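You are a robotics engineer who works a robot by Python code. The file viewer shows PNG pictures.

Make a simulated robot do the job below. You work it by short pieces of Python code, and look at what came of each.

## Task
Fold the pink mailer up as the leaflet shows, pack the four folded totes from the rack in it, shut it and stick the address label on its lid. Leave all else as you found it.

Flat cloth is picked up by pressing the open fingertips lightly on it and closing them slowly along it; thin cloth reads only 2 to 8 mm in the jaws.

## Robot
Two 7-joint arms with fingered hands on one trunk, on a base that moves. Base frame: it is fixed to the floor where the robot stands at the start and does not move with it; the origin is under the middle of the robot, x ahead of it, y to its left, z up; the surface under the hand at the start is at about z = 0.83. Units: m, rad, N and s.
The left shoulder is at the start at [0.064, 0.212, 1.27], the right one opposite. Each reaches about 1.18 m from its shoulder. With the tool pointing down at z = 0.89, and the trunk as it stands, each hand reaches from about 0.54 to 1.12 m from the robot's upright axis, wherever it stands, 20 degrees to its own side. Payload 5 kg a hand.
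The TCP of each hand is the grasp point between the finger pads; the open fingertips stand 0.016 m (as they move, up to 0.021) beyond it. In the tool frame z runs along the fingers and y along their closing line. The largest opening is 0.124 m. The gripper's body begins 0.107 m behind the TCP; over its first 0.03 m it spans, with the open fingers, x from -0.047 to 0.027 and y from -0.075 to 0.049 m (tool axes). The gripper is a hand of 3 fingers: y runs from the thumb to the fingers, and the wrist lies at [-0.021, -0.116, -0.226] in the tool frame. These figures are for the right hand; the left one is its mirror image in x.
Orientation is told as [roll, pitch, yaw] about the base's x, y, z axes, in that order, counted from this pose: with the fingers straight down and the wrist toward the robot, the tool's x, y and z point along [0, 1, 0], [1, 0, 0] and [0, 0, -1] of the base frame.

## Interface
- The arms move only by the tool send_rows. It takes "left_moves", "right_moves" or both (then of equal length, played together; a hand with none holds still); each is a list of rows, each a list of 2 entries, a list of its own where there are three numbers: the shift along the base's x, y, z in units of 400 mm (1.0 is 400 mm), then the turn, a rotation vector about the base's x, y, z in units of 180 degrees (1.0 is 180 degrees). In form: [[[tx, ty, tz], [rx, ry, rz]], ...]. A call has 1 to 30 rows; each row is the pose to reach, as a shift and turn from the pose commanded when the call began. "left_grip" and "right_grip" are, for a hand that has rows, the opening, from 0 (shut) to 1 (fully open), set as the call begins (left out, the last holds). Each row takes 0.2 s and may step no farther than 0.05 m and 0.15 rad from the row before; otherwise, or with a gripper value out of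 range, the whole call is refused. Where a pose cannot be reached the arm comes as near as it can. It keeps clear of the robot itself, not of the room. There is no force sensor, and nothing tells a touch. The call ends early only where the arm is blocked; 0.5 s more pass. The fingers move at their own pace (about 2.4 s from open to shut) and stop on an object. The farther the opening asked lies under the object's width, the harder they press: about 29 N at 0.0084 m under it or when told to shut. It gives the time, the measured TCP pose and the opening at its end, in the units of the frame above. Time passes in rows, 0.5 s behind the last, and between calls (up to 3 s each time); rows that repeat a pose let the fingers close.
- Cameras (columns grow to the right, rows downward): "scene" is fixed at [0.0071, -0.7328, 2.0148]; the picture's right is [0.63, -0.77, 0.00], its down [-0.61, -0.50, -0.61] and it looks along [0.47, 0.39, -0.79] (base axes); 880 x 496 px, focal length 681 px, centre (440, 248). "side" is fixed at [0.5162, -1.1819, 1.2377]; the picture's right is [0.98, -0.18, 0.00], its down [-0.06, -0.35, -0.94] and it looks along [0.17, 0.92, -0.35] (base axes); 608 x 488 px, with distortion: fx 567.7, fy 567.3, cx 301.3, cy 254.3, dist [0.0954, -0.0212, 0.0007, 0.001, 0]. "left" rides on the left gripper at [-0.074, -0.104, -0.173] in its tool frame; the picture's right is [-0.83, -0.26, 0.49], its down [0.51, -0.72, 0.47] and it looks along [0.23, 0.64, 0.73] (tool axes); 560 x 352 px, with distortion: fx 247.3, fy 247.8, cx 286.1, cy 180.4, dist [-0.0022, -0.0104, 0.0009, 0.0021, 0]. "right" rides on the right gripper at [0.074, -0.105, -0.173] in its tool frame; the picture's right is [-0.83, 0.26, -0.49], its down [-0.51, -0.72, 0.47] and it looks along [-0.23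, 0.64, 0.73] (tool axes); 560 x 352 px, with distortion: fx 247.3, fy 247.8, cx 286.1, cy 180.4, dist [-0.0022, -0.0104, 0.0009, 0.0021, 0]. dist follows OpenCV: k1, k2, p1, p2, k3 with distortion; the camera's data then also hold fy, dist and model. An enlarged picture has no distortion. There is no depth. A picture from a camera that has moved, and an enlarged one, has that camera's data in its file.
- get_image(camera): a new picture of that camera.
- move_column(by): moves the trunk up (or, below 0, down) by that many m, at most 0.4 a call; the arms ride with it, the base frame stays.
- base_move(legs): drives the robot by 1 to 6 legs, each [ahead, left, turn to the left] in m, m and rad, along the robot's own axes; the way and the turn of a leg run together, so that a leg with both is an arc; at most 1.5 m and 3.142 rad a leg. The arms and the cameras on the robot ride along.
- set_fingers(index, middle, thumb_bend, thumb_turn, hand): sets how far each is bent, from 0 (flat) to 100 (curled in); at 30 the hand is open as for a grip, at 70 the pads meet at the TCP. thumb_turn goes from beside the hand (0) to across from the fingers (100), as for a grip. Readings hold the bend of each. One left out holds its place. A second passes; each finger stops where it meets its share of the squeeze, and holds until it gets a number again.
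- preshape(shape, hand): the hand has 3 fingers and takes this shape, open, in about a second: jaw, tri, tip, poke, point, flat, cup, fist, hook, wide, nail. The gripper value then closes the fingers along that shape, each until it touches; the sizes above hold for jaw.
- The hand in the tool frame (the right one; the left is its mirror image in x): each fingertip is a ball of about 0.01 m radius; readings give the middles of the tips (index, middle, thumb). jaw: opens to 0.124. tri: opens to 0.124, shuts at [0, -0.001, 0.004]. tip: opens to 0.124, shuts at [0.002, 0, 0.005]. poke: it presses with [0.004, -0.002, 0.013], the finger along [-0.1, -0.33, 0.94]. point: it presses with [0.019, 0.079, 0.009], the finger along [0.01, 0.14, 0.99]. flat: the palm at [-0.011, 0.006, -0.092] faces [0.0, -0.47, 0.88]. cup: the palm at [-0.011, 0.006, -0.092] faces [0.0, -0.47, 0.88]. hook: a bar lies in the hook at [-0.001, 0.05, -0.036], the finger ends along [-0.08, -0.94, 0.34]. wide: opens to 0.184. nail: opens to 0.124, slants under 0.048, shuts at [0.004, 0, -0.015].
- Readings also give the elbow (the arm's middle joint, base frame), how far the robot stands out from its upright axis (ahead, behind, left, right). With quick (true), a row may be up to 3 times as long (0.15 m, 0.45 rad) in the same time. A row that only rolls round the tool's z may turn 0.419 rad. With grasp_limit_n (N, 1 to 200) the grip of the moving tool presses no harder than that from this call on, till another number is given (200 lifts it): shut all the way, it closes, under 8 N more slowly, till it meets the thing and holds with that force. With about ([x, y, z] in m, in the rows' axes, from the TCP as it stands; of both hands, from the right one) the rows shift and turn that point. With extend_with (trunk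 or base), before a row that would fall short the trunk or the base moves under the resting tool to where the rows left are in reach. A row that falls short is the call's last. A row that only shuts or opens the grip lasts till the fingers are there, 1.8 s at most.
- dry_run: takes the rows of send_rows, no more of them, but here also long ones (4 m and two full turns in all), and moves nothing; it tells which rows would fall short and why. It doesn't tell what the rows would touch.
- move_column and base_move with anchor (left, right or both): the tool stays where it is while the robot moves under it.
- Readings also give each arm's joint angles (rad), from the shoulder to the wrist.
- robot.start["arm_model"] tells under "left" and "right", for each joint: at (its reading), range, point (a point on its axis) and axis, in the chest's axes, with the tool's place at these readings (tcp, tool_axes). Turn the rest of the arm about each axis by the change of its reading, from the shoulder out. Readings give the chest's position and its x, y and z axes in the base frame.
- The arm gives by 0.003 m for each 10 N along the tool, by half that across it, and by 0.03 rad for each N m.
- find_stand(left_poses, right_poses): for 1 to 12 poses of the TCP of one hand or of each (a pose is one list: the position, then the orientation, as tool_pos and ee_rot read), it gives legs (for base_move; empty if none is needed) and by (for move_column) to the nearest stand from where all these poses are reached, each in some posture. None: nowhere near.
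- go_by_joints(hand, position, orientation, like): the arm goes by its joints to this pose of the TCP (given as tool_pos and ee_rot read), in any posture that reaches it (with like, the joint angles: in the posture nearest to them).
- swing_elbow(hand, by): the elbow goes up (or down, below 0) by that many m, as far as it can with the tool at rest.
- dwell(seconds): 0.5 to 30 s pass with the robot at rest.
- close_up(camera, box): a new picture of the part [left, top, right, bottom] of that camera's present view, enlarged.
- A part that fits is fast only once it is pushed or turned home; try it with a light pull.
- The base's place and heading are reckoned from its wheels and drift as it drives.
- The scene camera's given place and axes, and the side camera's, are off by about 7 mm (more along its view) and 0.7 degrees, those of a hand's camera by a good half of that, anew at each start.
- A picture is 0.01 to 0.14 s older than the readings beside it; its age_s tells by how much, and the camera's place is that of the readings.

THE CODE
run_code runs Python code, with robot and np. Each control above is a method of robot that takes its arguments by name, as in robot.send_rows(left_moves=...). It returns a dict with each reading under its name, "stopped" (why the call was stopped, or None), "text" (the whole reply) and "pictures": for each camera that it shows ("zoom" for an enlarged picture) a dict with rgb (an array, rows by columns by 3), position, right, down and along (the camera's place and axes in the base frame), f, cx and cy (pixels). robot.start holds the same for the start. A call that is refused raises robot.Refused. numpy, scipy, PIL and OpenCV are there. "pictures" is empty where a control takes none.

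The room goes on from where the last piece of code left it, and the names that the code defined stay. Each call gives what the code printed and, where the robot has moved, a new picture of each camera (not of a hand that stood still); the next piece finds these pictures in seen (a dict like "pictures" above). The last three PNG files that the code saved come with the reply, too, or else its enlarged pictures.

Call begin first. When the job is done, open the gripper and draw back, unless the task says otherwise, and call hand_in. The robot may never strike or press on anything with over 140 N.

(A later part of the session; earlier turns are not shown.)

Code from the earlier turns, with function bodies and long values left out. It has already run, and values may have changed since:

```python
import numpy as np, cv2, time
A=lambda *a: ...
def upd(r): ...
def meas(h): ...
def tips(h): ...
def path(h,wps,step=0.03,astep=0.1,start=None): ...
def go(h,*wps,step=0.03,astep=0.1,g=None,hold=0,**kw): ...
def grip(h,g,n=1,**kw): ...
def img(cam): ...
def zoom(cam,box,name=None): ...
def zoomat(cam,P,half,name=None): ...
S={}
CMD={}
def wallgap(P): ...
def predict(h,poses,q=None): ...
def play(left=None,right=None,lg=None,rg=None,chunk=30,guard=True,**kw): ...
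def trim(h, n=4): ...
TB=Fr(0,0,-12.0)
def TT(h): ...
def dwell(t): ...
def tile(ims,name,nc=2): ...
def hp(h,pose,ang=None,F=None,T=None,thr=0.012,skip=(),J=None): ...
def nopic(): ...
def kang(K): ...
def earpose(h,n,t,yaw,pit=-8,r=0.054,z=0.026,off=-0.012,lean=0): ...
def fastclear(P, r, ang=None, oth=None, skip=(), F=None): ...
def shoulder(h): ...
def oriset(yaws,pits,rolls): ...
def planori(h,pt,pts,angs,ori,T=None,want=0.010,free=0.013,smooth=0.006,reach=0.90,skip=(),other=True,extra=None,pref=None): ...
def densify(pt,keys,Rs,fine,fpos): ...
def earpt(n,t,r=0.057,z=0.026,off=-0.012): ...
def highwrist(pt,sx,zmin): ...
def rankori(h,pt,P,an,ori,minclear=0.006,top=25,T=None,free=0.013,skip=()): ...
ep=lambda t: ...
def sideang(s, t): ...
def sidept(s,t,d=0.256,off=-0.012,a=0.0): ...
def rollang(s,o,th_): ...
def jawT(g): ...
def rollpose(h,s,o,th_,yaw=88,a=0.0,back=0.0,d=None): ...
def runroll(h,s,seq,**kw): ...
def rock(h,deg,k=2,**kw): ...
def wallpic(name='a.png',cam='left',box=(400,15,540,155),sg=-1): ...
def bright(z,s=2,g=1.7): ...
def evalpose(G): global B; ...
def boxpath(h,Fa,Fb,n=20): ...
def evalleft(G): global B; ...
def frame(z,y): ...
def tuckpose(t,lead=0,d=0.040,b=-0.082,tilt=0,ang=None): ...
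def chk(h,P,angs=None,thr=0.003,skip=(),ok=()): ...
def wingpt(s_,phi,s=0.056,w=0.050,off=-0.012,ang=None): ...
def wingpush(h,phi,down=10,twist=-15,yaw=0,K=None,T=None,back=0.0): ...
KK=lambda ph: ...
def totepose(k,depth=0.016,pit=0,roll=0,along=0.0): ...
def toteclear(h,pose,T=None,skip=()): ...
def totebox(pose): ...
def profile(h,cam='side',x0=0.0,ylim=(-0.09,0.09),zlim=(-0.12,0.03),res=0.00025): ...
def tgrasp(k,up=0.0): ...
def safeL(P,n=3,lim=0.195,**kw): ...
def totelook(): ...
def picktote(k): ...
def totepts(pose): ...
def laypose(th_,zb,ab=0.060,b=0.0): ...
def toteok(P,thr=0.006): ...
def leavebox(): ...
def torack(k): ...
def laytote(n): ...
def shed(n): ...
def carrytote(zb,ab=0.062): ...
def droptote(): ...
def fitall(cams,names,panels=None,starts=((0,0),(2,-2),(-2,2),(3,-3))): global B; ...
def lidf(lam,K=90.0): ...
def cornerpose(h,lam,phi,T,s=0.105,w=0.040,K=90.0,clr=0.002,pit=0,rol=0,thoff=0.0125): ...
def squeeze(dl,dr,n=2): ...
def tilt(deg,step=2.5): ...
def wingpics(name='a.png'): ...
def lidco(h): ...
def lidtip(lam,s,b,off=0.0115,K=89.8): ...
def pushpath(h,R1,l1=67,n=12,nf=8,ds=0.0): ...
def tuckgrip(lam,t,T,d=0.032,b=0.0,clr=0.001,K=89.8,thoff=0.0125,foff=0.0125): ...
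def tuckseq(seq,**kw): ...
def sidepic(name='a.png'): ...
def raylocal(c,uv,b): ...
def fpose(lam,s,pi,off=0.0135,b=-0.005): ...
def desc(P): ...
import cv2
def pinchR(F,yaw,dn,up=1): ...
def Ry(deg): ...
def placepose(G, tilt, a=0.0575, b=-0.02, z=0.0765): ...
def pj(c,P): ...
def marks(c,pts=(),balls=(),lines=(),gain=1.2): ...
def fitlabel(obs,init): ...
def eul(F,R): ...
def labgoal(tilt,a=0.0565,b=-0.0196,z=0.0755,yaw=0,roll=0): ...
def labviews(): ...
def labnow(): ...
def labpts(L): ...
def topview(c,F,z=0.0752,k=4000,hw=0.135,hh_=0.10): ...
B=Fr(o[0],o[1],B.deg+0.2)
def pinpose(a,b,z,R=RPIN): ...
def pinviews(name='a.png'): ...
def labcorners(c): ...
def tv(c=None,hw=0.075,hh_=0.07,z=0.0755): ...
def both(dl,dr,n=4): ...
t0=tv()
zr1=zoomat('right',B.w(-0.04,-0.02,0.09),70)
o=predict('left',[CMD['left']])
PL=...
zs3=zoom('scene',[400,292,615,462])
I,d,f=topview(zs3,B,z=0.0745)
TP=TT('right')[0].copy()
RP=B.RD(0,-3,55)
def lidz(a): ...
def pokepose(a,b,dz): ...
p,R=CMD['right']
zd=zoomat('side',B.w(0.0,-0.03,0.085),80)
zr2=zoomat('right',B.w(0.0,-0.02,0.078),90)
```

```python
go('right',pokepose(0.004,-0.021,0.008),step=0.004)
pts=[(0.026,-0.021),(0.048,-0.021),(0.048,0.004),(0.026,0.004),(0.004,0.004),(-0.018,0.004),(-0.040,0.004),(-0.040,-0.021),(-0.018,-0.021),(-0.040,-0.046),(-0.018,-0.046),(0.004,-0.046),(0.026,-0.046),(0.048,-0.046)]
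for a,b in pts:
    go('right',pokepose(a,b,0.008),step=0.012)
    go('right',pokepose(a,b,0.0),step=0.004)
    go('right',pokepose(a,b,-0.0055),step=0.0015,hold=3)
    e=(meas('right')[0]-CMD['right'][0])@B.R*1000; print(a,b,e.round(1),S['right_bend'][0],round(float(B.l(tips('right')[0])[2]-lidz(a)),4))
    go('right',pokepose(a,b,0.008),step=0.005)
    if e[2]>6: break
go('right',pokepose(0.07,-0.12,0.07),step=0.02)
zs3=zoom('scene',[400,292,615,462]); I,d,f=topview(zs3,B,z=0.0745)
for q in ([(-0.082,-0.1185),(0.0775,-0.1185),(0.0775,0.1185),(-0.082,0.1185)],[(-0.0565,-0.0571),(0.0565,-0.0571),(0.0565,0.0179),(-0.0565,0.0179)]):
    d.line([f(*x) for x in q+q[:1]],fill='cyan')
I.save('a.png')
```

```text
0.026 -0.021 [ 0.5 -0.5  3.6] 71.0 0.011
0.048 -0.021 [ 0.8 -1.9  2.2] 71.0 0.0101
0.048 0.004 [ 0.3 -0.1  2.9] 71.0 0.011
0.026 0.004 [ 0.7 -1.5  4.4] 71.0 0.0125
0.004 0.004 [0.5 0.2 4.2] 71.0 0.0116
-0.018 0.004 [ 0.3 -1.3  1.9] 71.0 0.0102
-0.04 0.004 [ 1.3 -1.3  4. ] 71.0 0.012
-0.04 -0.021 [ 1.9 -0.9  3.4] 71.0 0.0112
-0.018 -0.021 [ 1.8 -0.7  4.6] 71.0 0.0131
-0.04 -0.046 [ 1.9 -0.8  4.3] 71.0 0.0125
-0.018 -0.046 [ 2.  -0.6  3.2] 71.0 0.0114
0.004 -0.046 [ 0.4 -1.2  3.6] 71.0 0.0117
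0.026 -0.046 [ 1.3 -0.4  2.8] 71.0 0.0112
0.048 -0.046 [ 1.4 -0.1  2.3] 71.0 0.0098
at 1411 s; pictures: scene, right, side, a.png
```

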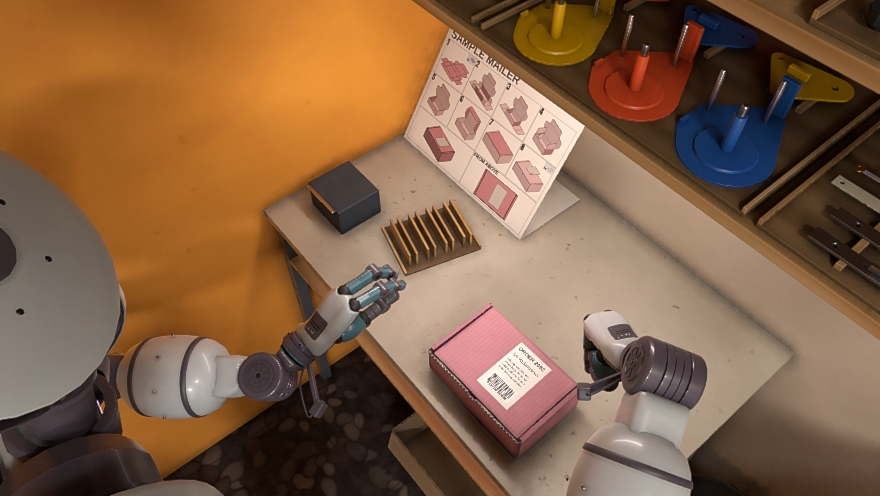

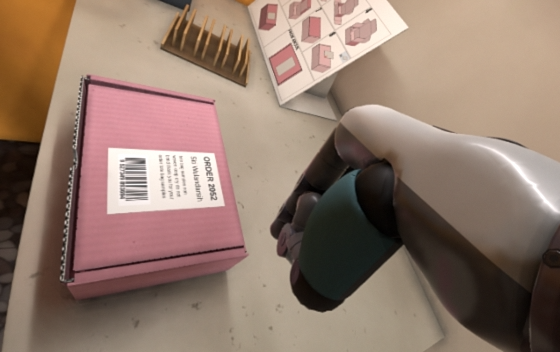

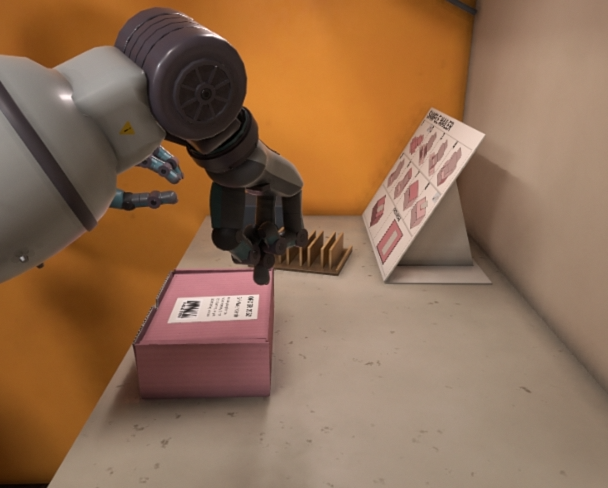

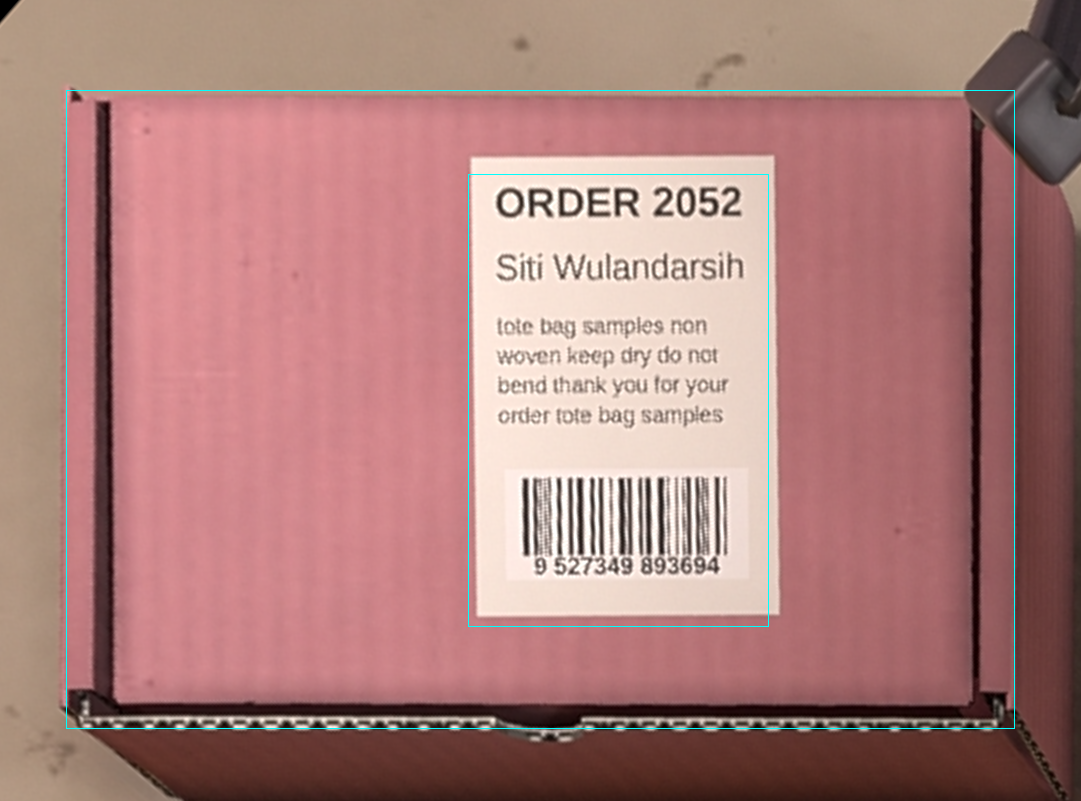

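```python
ref=np.array(topview(zs3,B,z=0.0745)[0])
p,R=CMD['right']; go('right',(p+A(0,0,0.03),R),step=0.015)
upd(robot.preshape(shape='jaw',hand='right')); grip('right',1.0,6); print(TT('right').round(4).tolist())
zc=lambda a: lidz(a)+0.0107
W=[pinpose(0.0,-0.04,0.17),pinpose(0.0,-0.04,zc(0.012)+0.006)]
PR=chk('right',path('right',W,step=0.015,astep=0.06),thr=0.002); play(right=PR); trim('right',1)
go('right',pinpose(0.0,-0.04,zc(0.012)-0.003),step=0.0015,hold=2)
print(((meas('right')[0]-CMD['right'][0])@B.R*1000).round(1),S['right_bend'],[B.l(t).round(4).tolist() for t in tips('right')])
go('right',pinpose(-0.006,-0.04,zc(0.012)-0.003),step=0.001)
print(((meas('right')[0]-CMD['right'][0])@B.R*1000).round(1),S['right_bend'],[B.l(t).round(4).tolist() for t in tips('right')])
zr2=zoomat('right',B.w(0.0,-0.03,0.078),80)
go('right',pinpose(-0.006,-0.04,0.11),step=0.005)
play(right=chk('right',path('right',[pinpose(0.0,-0.06,0.18),(B.w(0.135,-0.17,0.225),B.RD(0,-12,70))],step=0.025)))
zs4=zoom('scene',[400,292,615,462]); new=np.array(topview(zs4,B,z=0.0745)[0])
def shift(box):
    x0,y0,x1,y1=box; a=cv2.cvtColor(ref[y0:y1,x0:x1],cv2.COLOR_RGB2GRAY).astype(np.float32); b=cv2.cvtColor(new[y0:y1,x0:x1],cv2.COLOR_RGB2GRAY).astype(np.float32)
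    return np.round(np.array(cv2.phaseCorrelate(a,b,cv2.createHanningWindow(a.shape[::-1],cv2.CV_32F))[0])/4,2)
for n,bx in (('label top',(450,130,800,330)),('label bottom',(450,440,800,640)),('box FL corner',(20,630,200,790)),('box BL corner',(20,40,200,200)),('box FR corner',(900,630,1070,790)),('notch',(440,660,640,780))): print(n,shift(bx))
tile([new,marks(zr2,gain=1.0)],'a.png',2)
```

```text
[[0.0081, 0.0712, 0.0043], [-0.0154, 0.0719, 0.0054], [0.0001, -0.0713, 0.0019]]
trim right [0.3 0.3 0.5] [-0.05  0.44 -0.33]
[-0.4 -1.7  0.8] [30.0, 29.0, 34.0, 97.0] [[-0.0006, -0.0423, 0.0833], [0.0233, -0.0474, 0.0845], [-0.0282, -0.1742, 0.0362]]
[ 1.8 -0.7  1.4] [30.0, 30.0, 34.0, 97.0] [[-0.0048, -0.0414, 0.0844], [0.0178, -0.0478, 0.0837], [-0.0316, -0.1731, 0.0363]]
label top [-0.    0.01]
label bottom [-0.    0.01]
box FL corner [-0.01 -0.02]
box BL corner [-0.01 -0.  ]
box FR corner [-0.01  0.01]
notch [0.   0.01]
at 1427 s; pictures: scene, right, side
```

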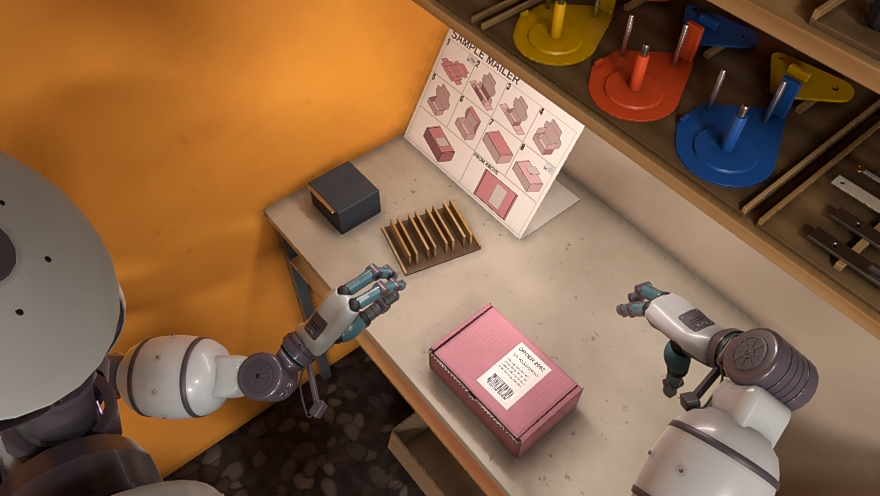

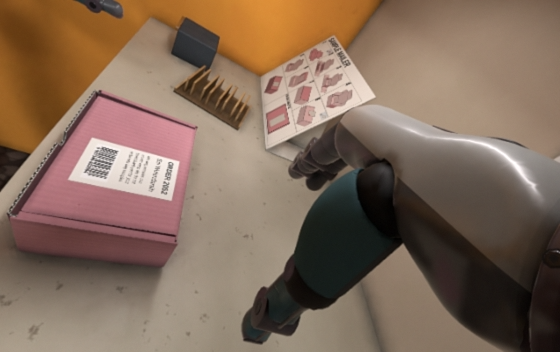

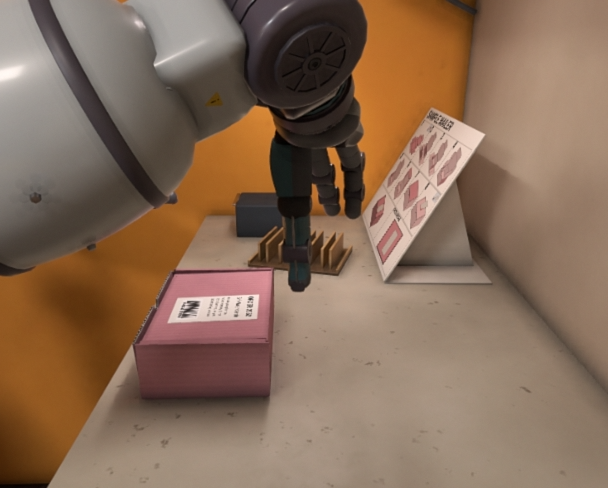

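```python
W=[pinpose(0.0,-0.06,0.18),pinpose(0.0,-0.04,0.14),pinpose(0.0,-0.04,zc(0.012)+0.006)]
PR=chk('right',path('right',W,step=0.02,astep=0.06),thr=0.002); play(right=PR); trim('right',1)
go('right',pinpose(0.0,-0.04,zc(0.012)-0.0065),step=0.0015,hold=2)
print(((meas('right')[0]-CMD['right'][0])@B.R*1000).round(1),S['right_bend'],[B.l(t).round(4).tolist() for t in tips('right')])
go('right',pinpose(0.0,-0.031,zc(0.012)-0.0065),step=0.001)
print(((meas('right')[0]-CMD['right'][0])@B.R*1000).round(1),S['right_bend'],[B.l(t).round(4).tolist() for t in tips('right')])
zr2=zoomat('right',B.w(0.0,-0.03,0.078),80)
go('right',pinpose(0.0,-0.032,0.11),step=0.004)
play(right=chk('right',path('right',[pinpose(0.0,-0.06,0.18),(B.w(0.135,-0.17,0.225),B.RD(0,-12,70))],step=0.025)))
zs4=zoom('scene',[400,292,615,462]); new=np.array(topview(zs4,B,z=0.0745)[0])
for n,bx in (('label top',(450,130,800,330)),('label bottom',(450,440,800,640)),('box FL corner',(20,630,200,790)),('box BL corner',(20,40,200,200)),('box FR corner',(900,630,1070,790)),('notch',(440,660,640,780))): print(n,shift(bx))
tile([new,marks(zr2,gain=1.0)],'c.png',2)
```

```text
trim right [ 0.  -2.  -1.6] [-0.26 -0.29  0.15]
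[1.1 0.1 4.4] [30.0, 30.0, 34.0, 97.0] [[0.0004, -0.0407, 0.0843], [0.0234, -0.0449, 0.0853], [-0.0262, -0.1722, 0.0355]]
[-0.7 -0.3  4.3] [30.0, 30.0, 34.0, 97.0] [[-0.0013, -0.0322, 0.0843], [0.0228, -0.0373, 0.0844], [-0.0281, -0.1635, 0.0352]]
label top [-0.03  0.01]
label bottom [-0.02  0.01]
box FL corner [-0.01  0.  ]
box BL corner [-0.02  0.03]
box FR corner [-0.05  0.02]
notch [-0.03  0.  ]
at 1443 s; pictures: scene, side
```

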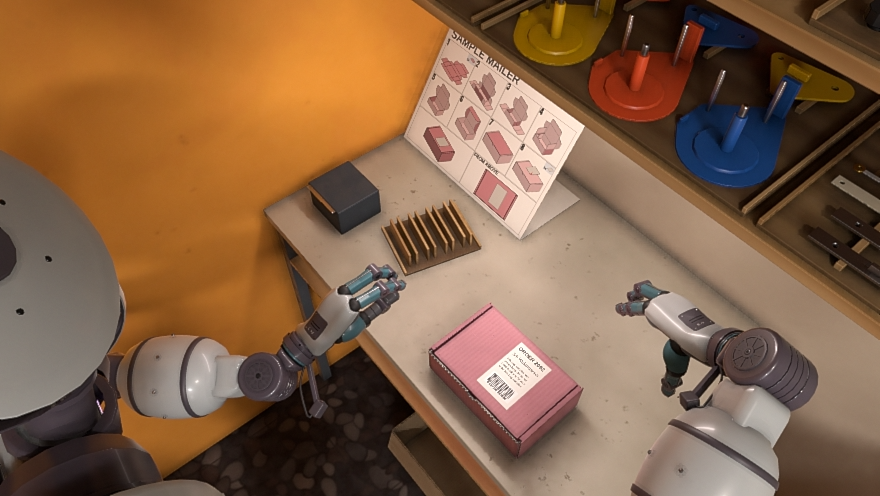

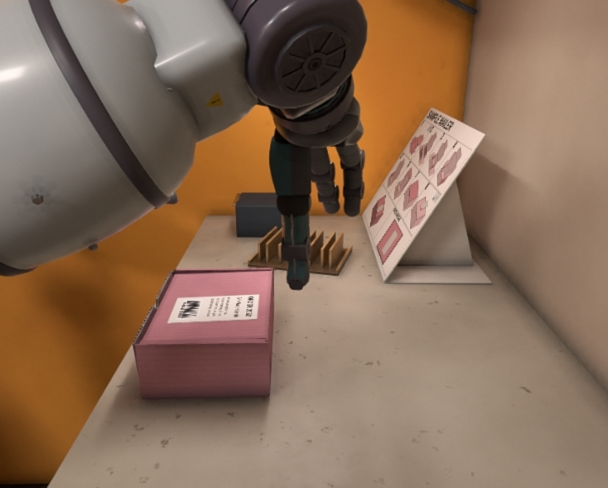

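```python
upd(robot.preshape(shape='poke',hand='right')); dwell(1.5); TP=TT('right')[0].copy(); print(TP.round(4),S['right_bend'])
RP=B.RD(0,18,60)
W=[pokepose(0.08,-0.08,0.08),pokepose(0.067,-0.021,0.04),pokepose(0.067,-0.021,0.006)]
PR=path('right',W,step=0.015,astep=0.06); o=predict('right',PR); print(min(x[2] for x in o),max(x[1] for x in o),TB.l(o[-1][3][3]).round(2),TB.l(o[-1][3][5]).round(2))
chk('right',PR[:-2],skip=('lid','K')); play(right=PR); trim('right',1)
for dz in (0.002,0.0005,-0.001,-0.002):
    go('right',pokepose(0.067,-0.021,dz),step=0.001)
    e=(meas('right')[0]-CMD['right'][0])@B.R*1000; print(dz,e.round(1),round(float(B.l(tips('right')[0])[2]-lidz(0.067)),4))
zd=zoomat('side',B.w(0.06,-0.021,0.082),26); zr2=zoomat('right',B.w(0.06,-0.02,0.078),35)
tile([marks(zd),marks(zr2,gain=1.2)],'a.png',2)
```

```text
[0.0048 0.0022 0.0037] [70.0, 93.0, 100.0, 100.0]
0.35371581399472496 1.1815829652440787e-15 [ 0.36 -0.67  0.24] [ 0.69 -0.4   0.35]
trim right [ 1.5  0.7 -0.2] [ 0.11 -0.16  0.03]
0.002 [-0.2 -0.4  0.3] 0.0158
0.0005 [-1.8 -0.4  1.3] 0.0153
-0.001 [-0.3  0.4  1.8] 0.0143
-0.002 [ 0.1 -1.   1.3] 0.0128
at 1456 s; pictures: scene, right, side, a.png
```

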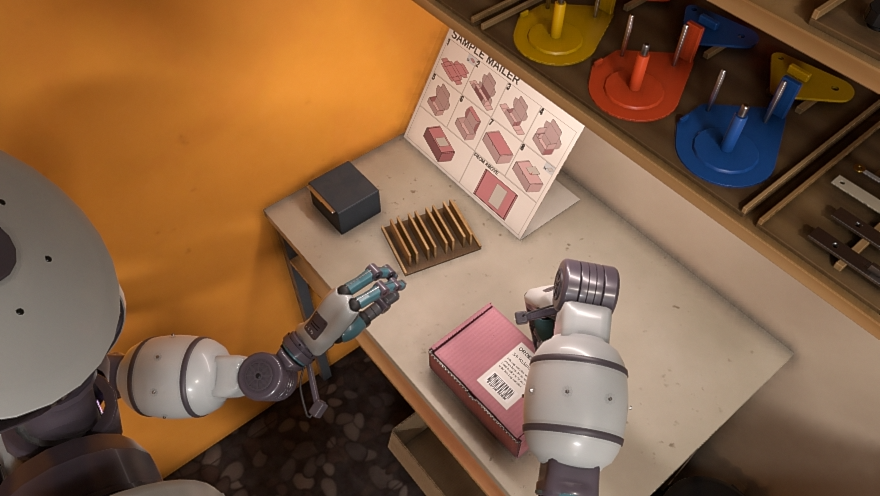

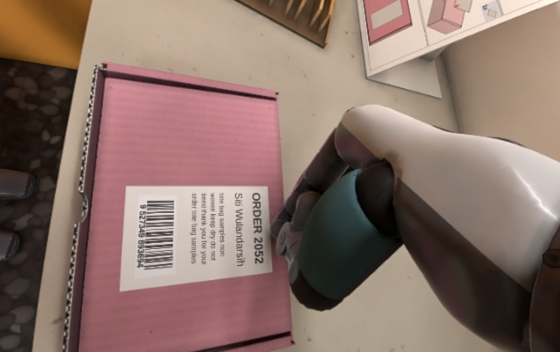

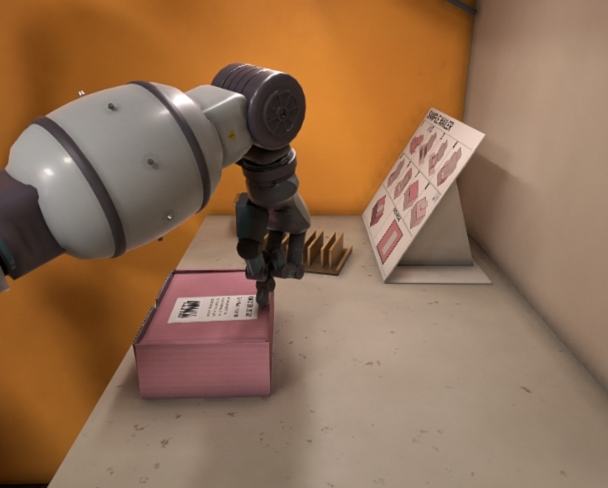

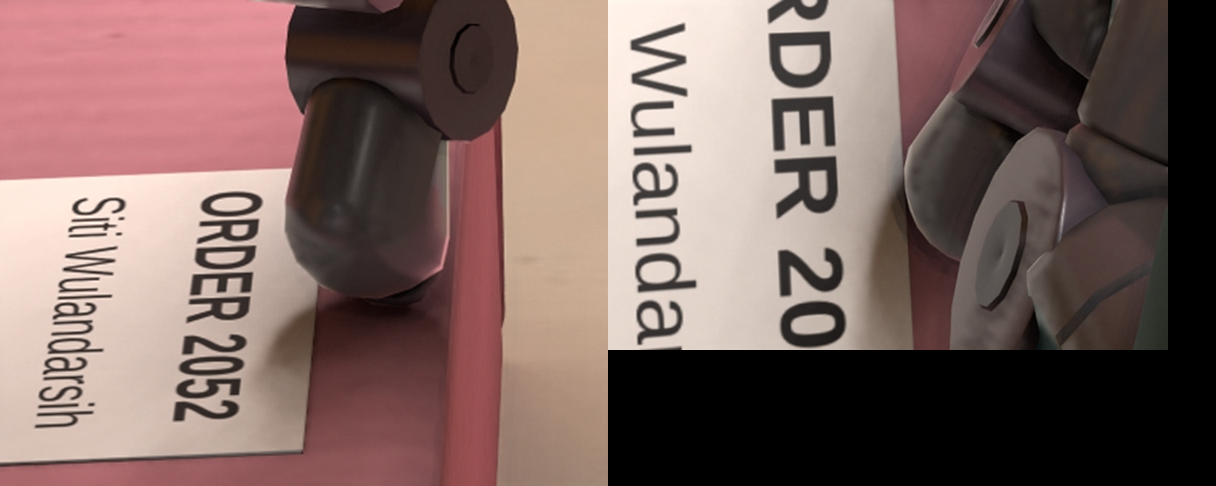

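```python
go('right',pokepose(0.067,-0.021,-0.0025),pokepose(0.054,-0.021,-0.0025),step=0.001)
print(((meas('right')[0]-CMD['right'][0])@B.R*1000).round(1),B.l(tips('right')[0]).round(4))
zd=zoomat('side',B.w(0.06,-0.021,0.082),26); zr2=zoomat('right',B.w(0.06,-0.02,0.078),35)
go('right',pokepose(0.055,-0.021,0.02),step=0.004)
play(right=chk('right',path('right',[pokepose(0.07,-0.06,0.08),(B.w(0.135,-0.17,0.225),B.RD(0,-12,70))],step=0.025,astep=0.08)))
zs4=zoom('scene',[400,292,615,462]); new=np.array(topview(zs4,B,z=0.0745)[0])
for n,bx in (('label top',(450,130,800,330)),('label bottom',(450,440,800,640)),('box FL corner',(20,630,200,790)),('box BL corner',(20,40,200,200)),('box FR corner',(900,630,1070,790)),('notch',(440,660,640,780))): print(n,shift(bx))
tile([marks(zd),marks(zr2,gain=1.2),cv2.resize(new,None,fx=0.6,fy=0.6)],'d.png',2)
```

```text
[-1.7  0.4  0.5] [ 0.0512 -0.0216  0.0869]
label top [1.42 5.57]
label bottom [0.11 5.52]
box FL corner [-0.39  3.34]
box BL corner [2.15 3.3 ]
box FR corner [-0.56  6.97]
notch [-0.62  5.05]
at 1463 s; pictures: scene, right, side, d.png
```

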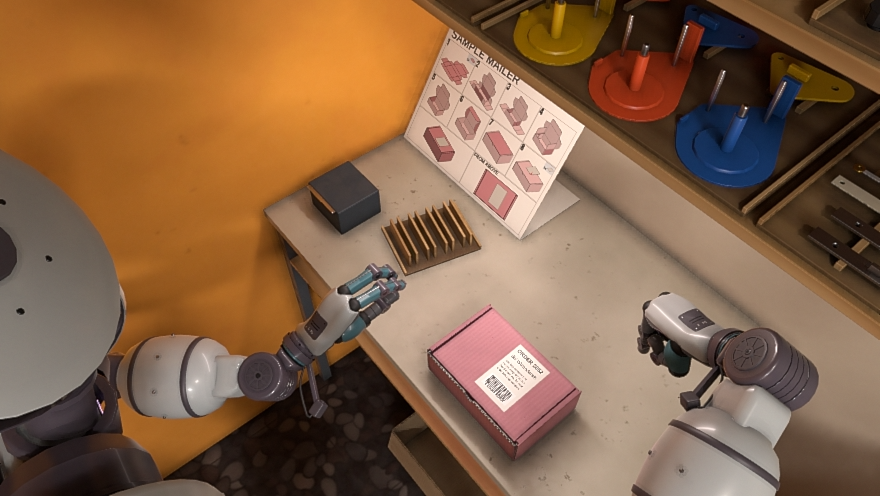

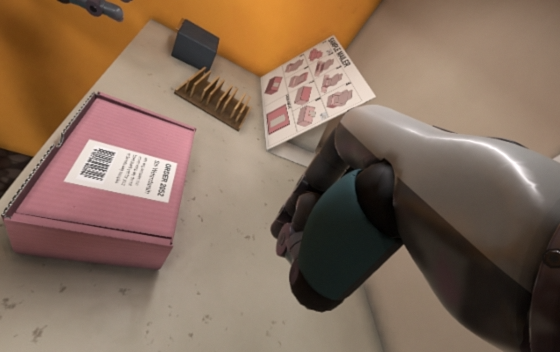

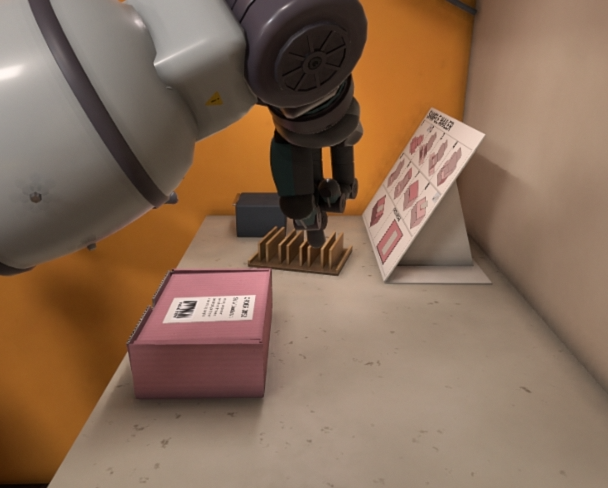

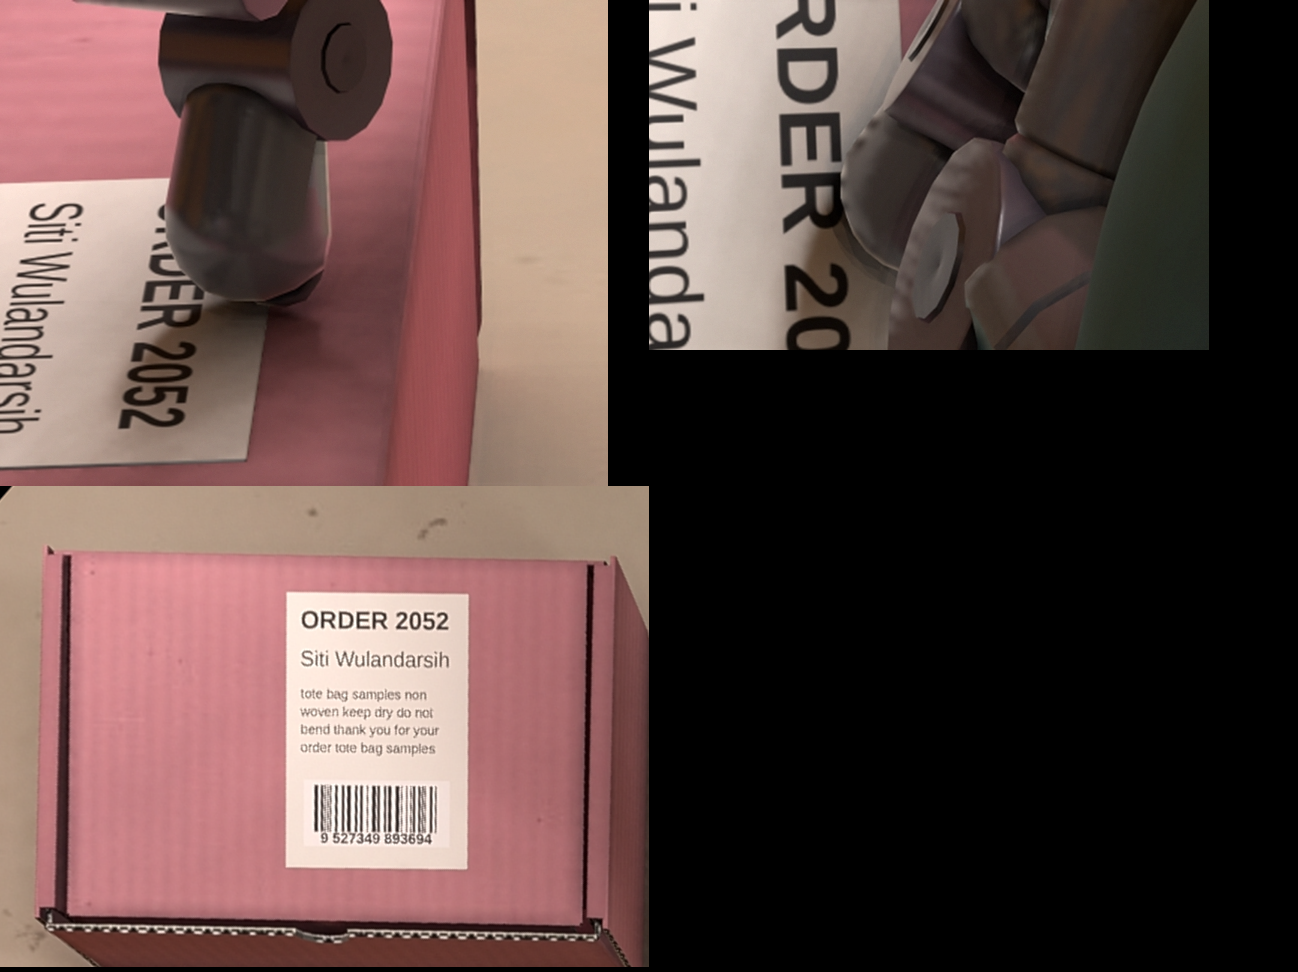

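```python
upd(robot.preshape(shape='jaw',hand='right')); upd(robot.preshape(shape='jaw',hand='left'))
play(right=chk('right',path('right',[(TB.w(0.62,-0.60,0.24),TB.RD(0,-12,35))],step=0.025,astep=0.08)),rg=1.0)
grip('left',1.0,6); dwell(5)
print(S['left_finger_gap'],S['right_finger_gap'],round(wallgap(S['left_elbow']),3))
s0=robot.start['pictures']['scene']['rgb']; s1=img('scene')['rgb']; d0=robot.start['pictures']['side']['rgb']; d1=img('side')['rgb']
tile([s0,s1,d0,d1],'e.png',2)
tile([zoomat('side',B.w(0,0,0.045),105)['rgb'],zoom('scene',[400,292,615,462])['rgb']],'f.png',2)
```

```text
0.1176 0.1179 0.17
at 1475 s; pictures: scene, right, left, side, e.png, f.png
```

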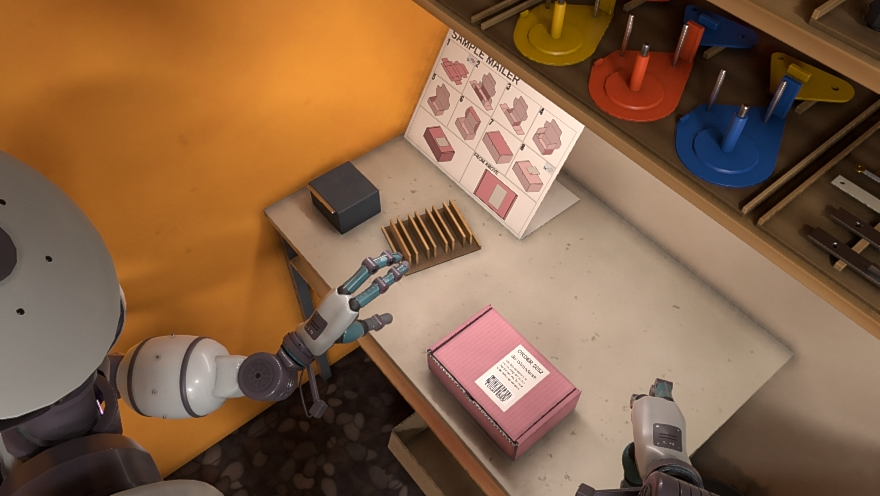

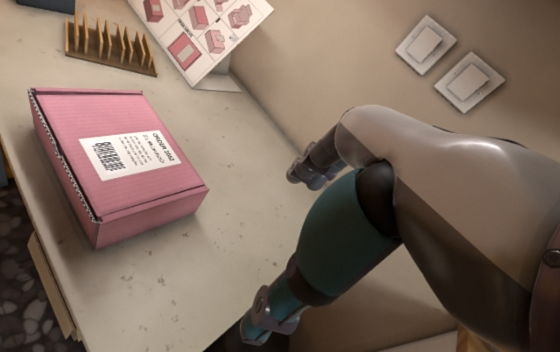

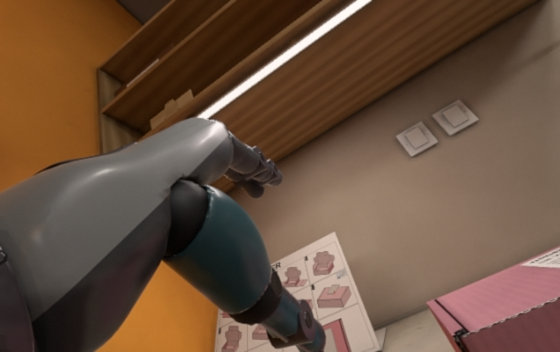

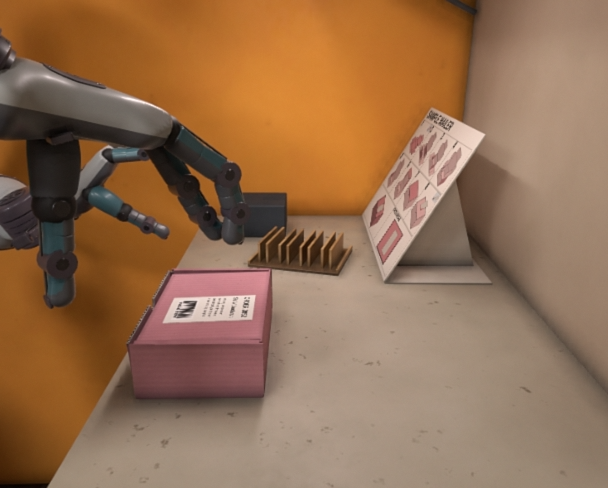

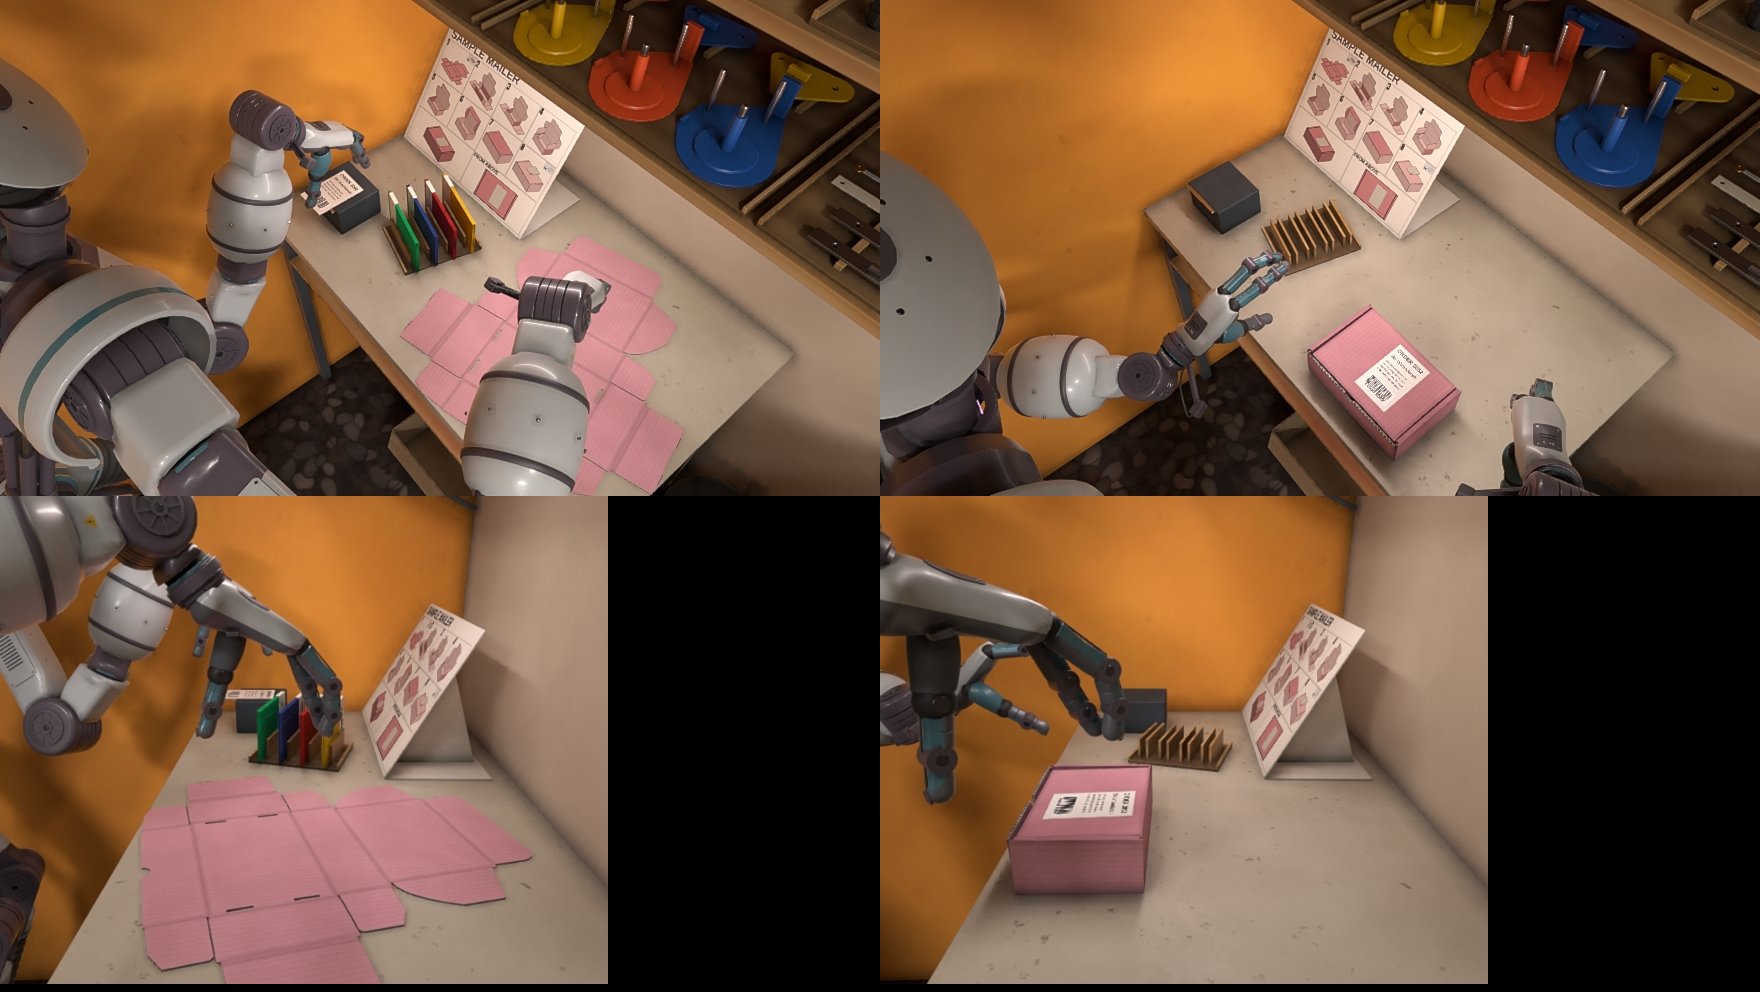

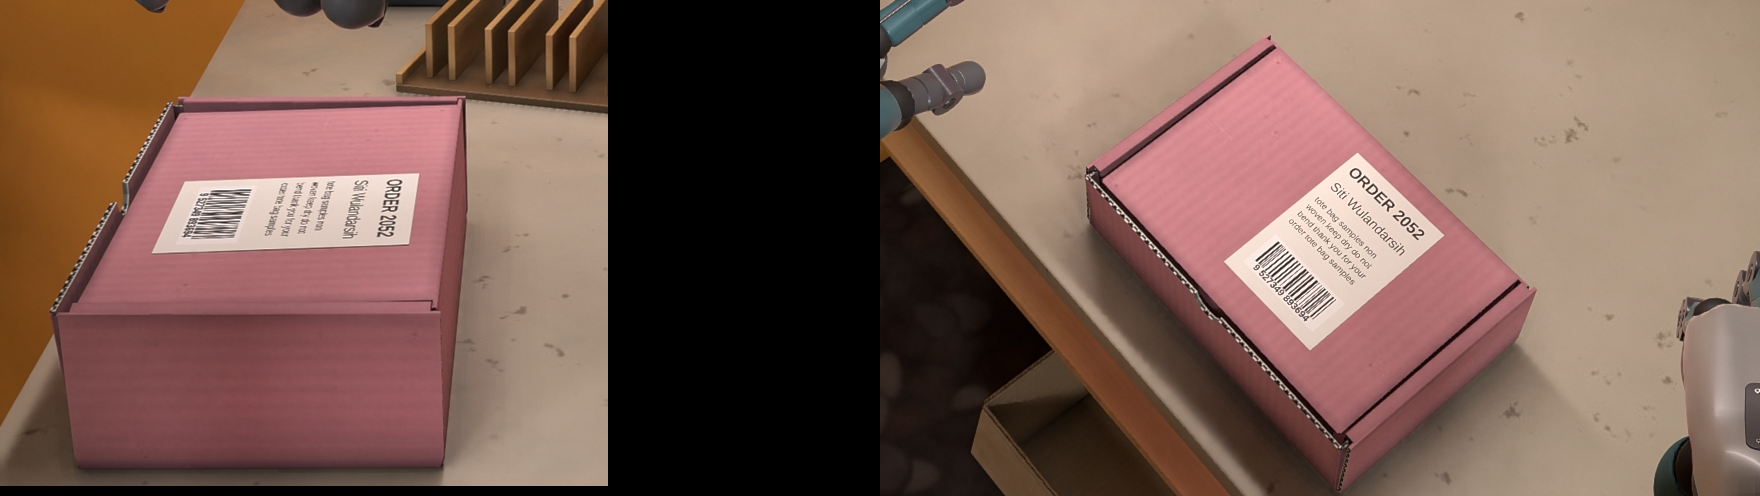

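Request:
hand_in()

```text
Handed in.
```

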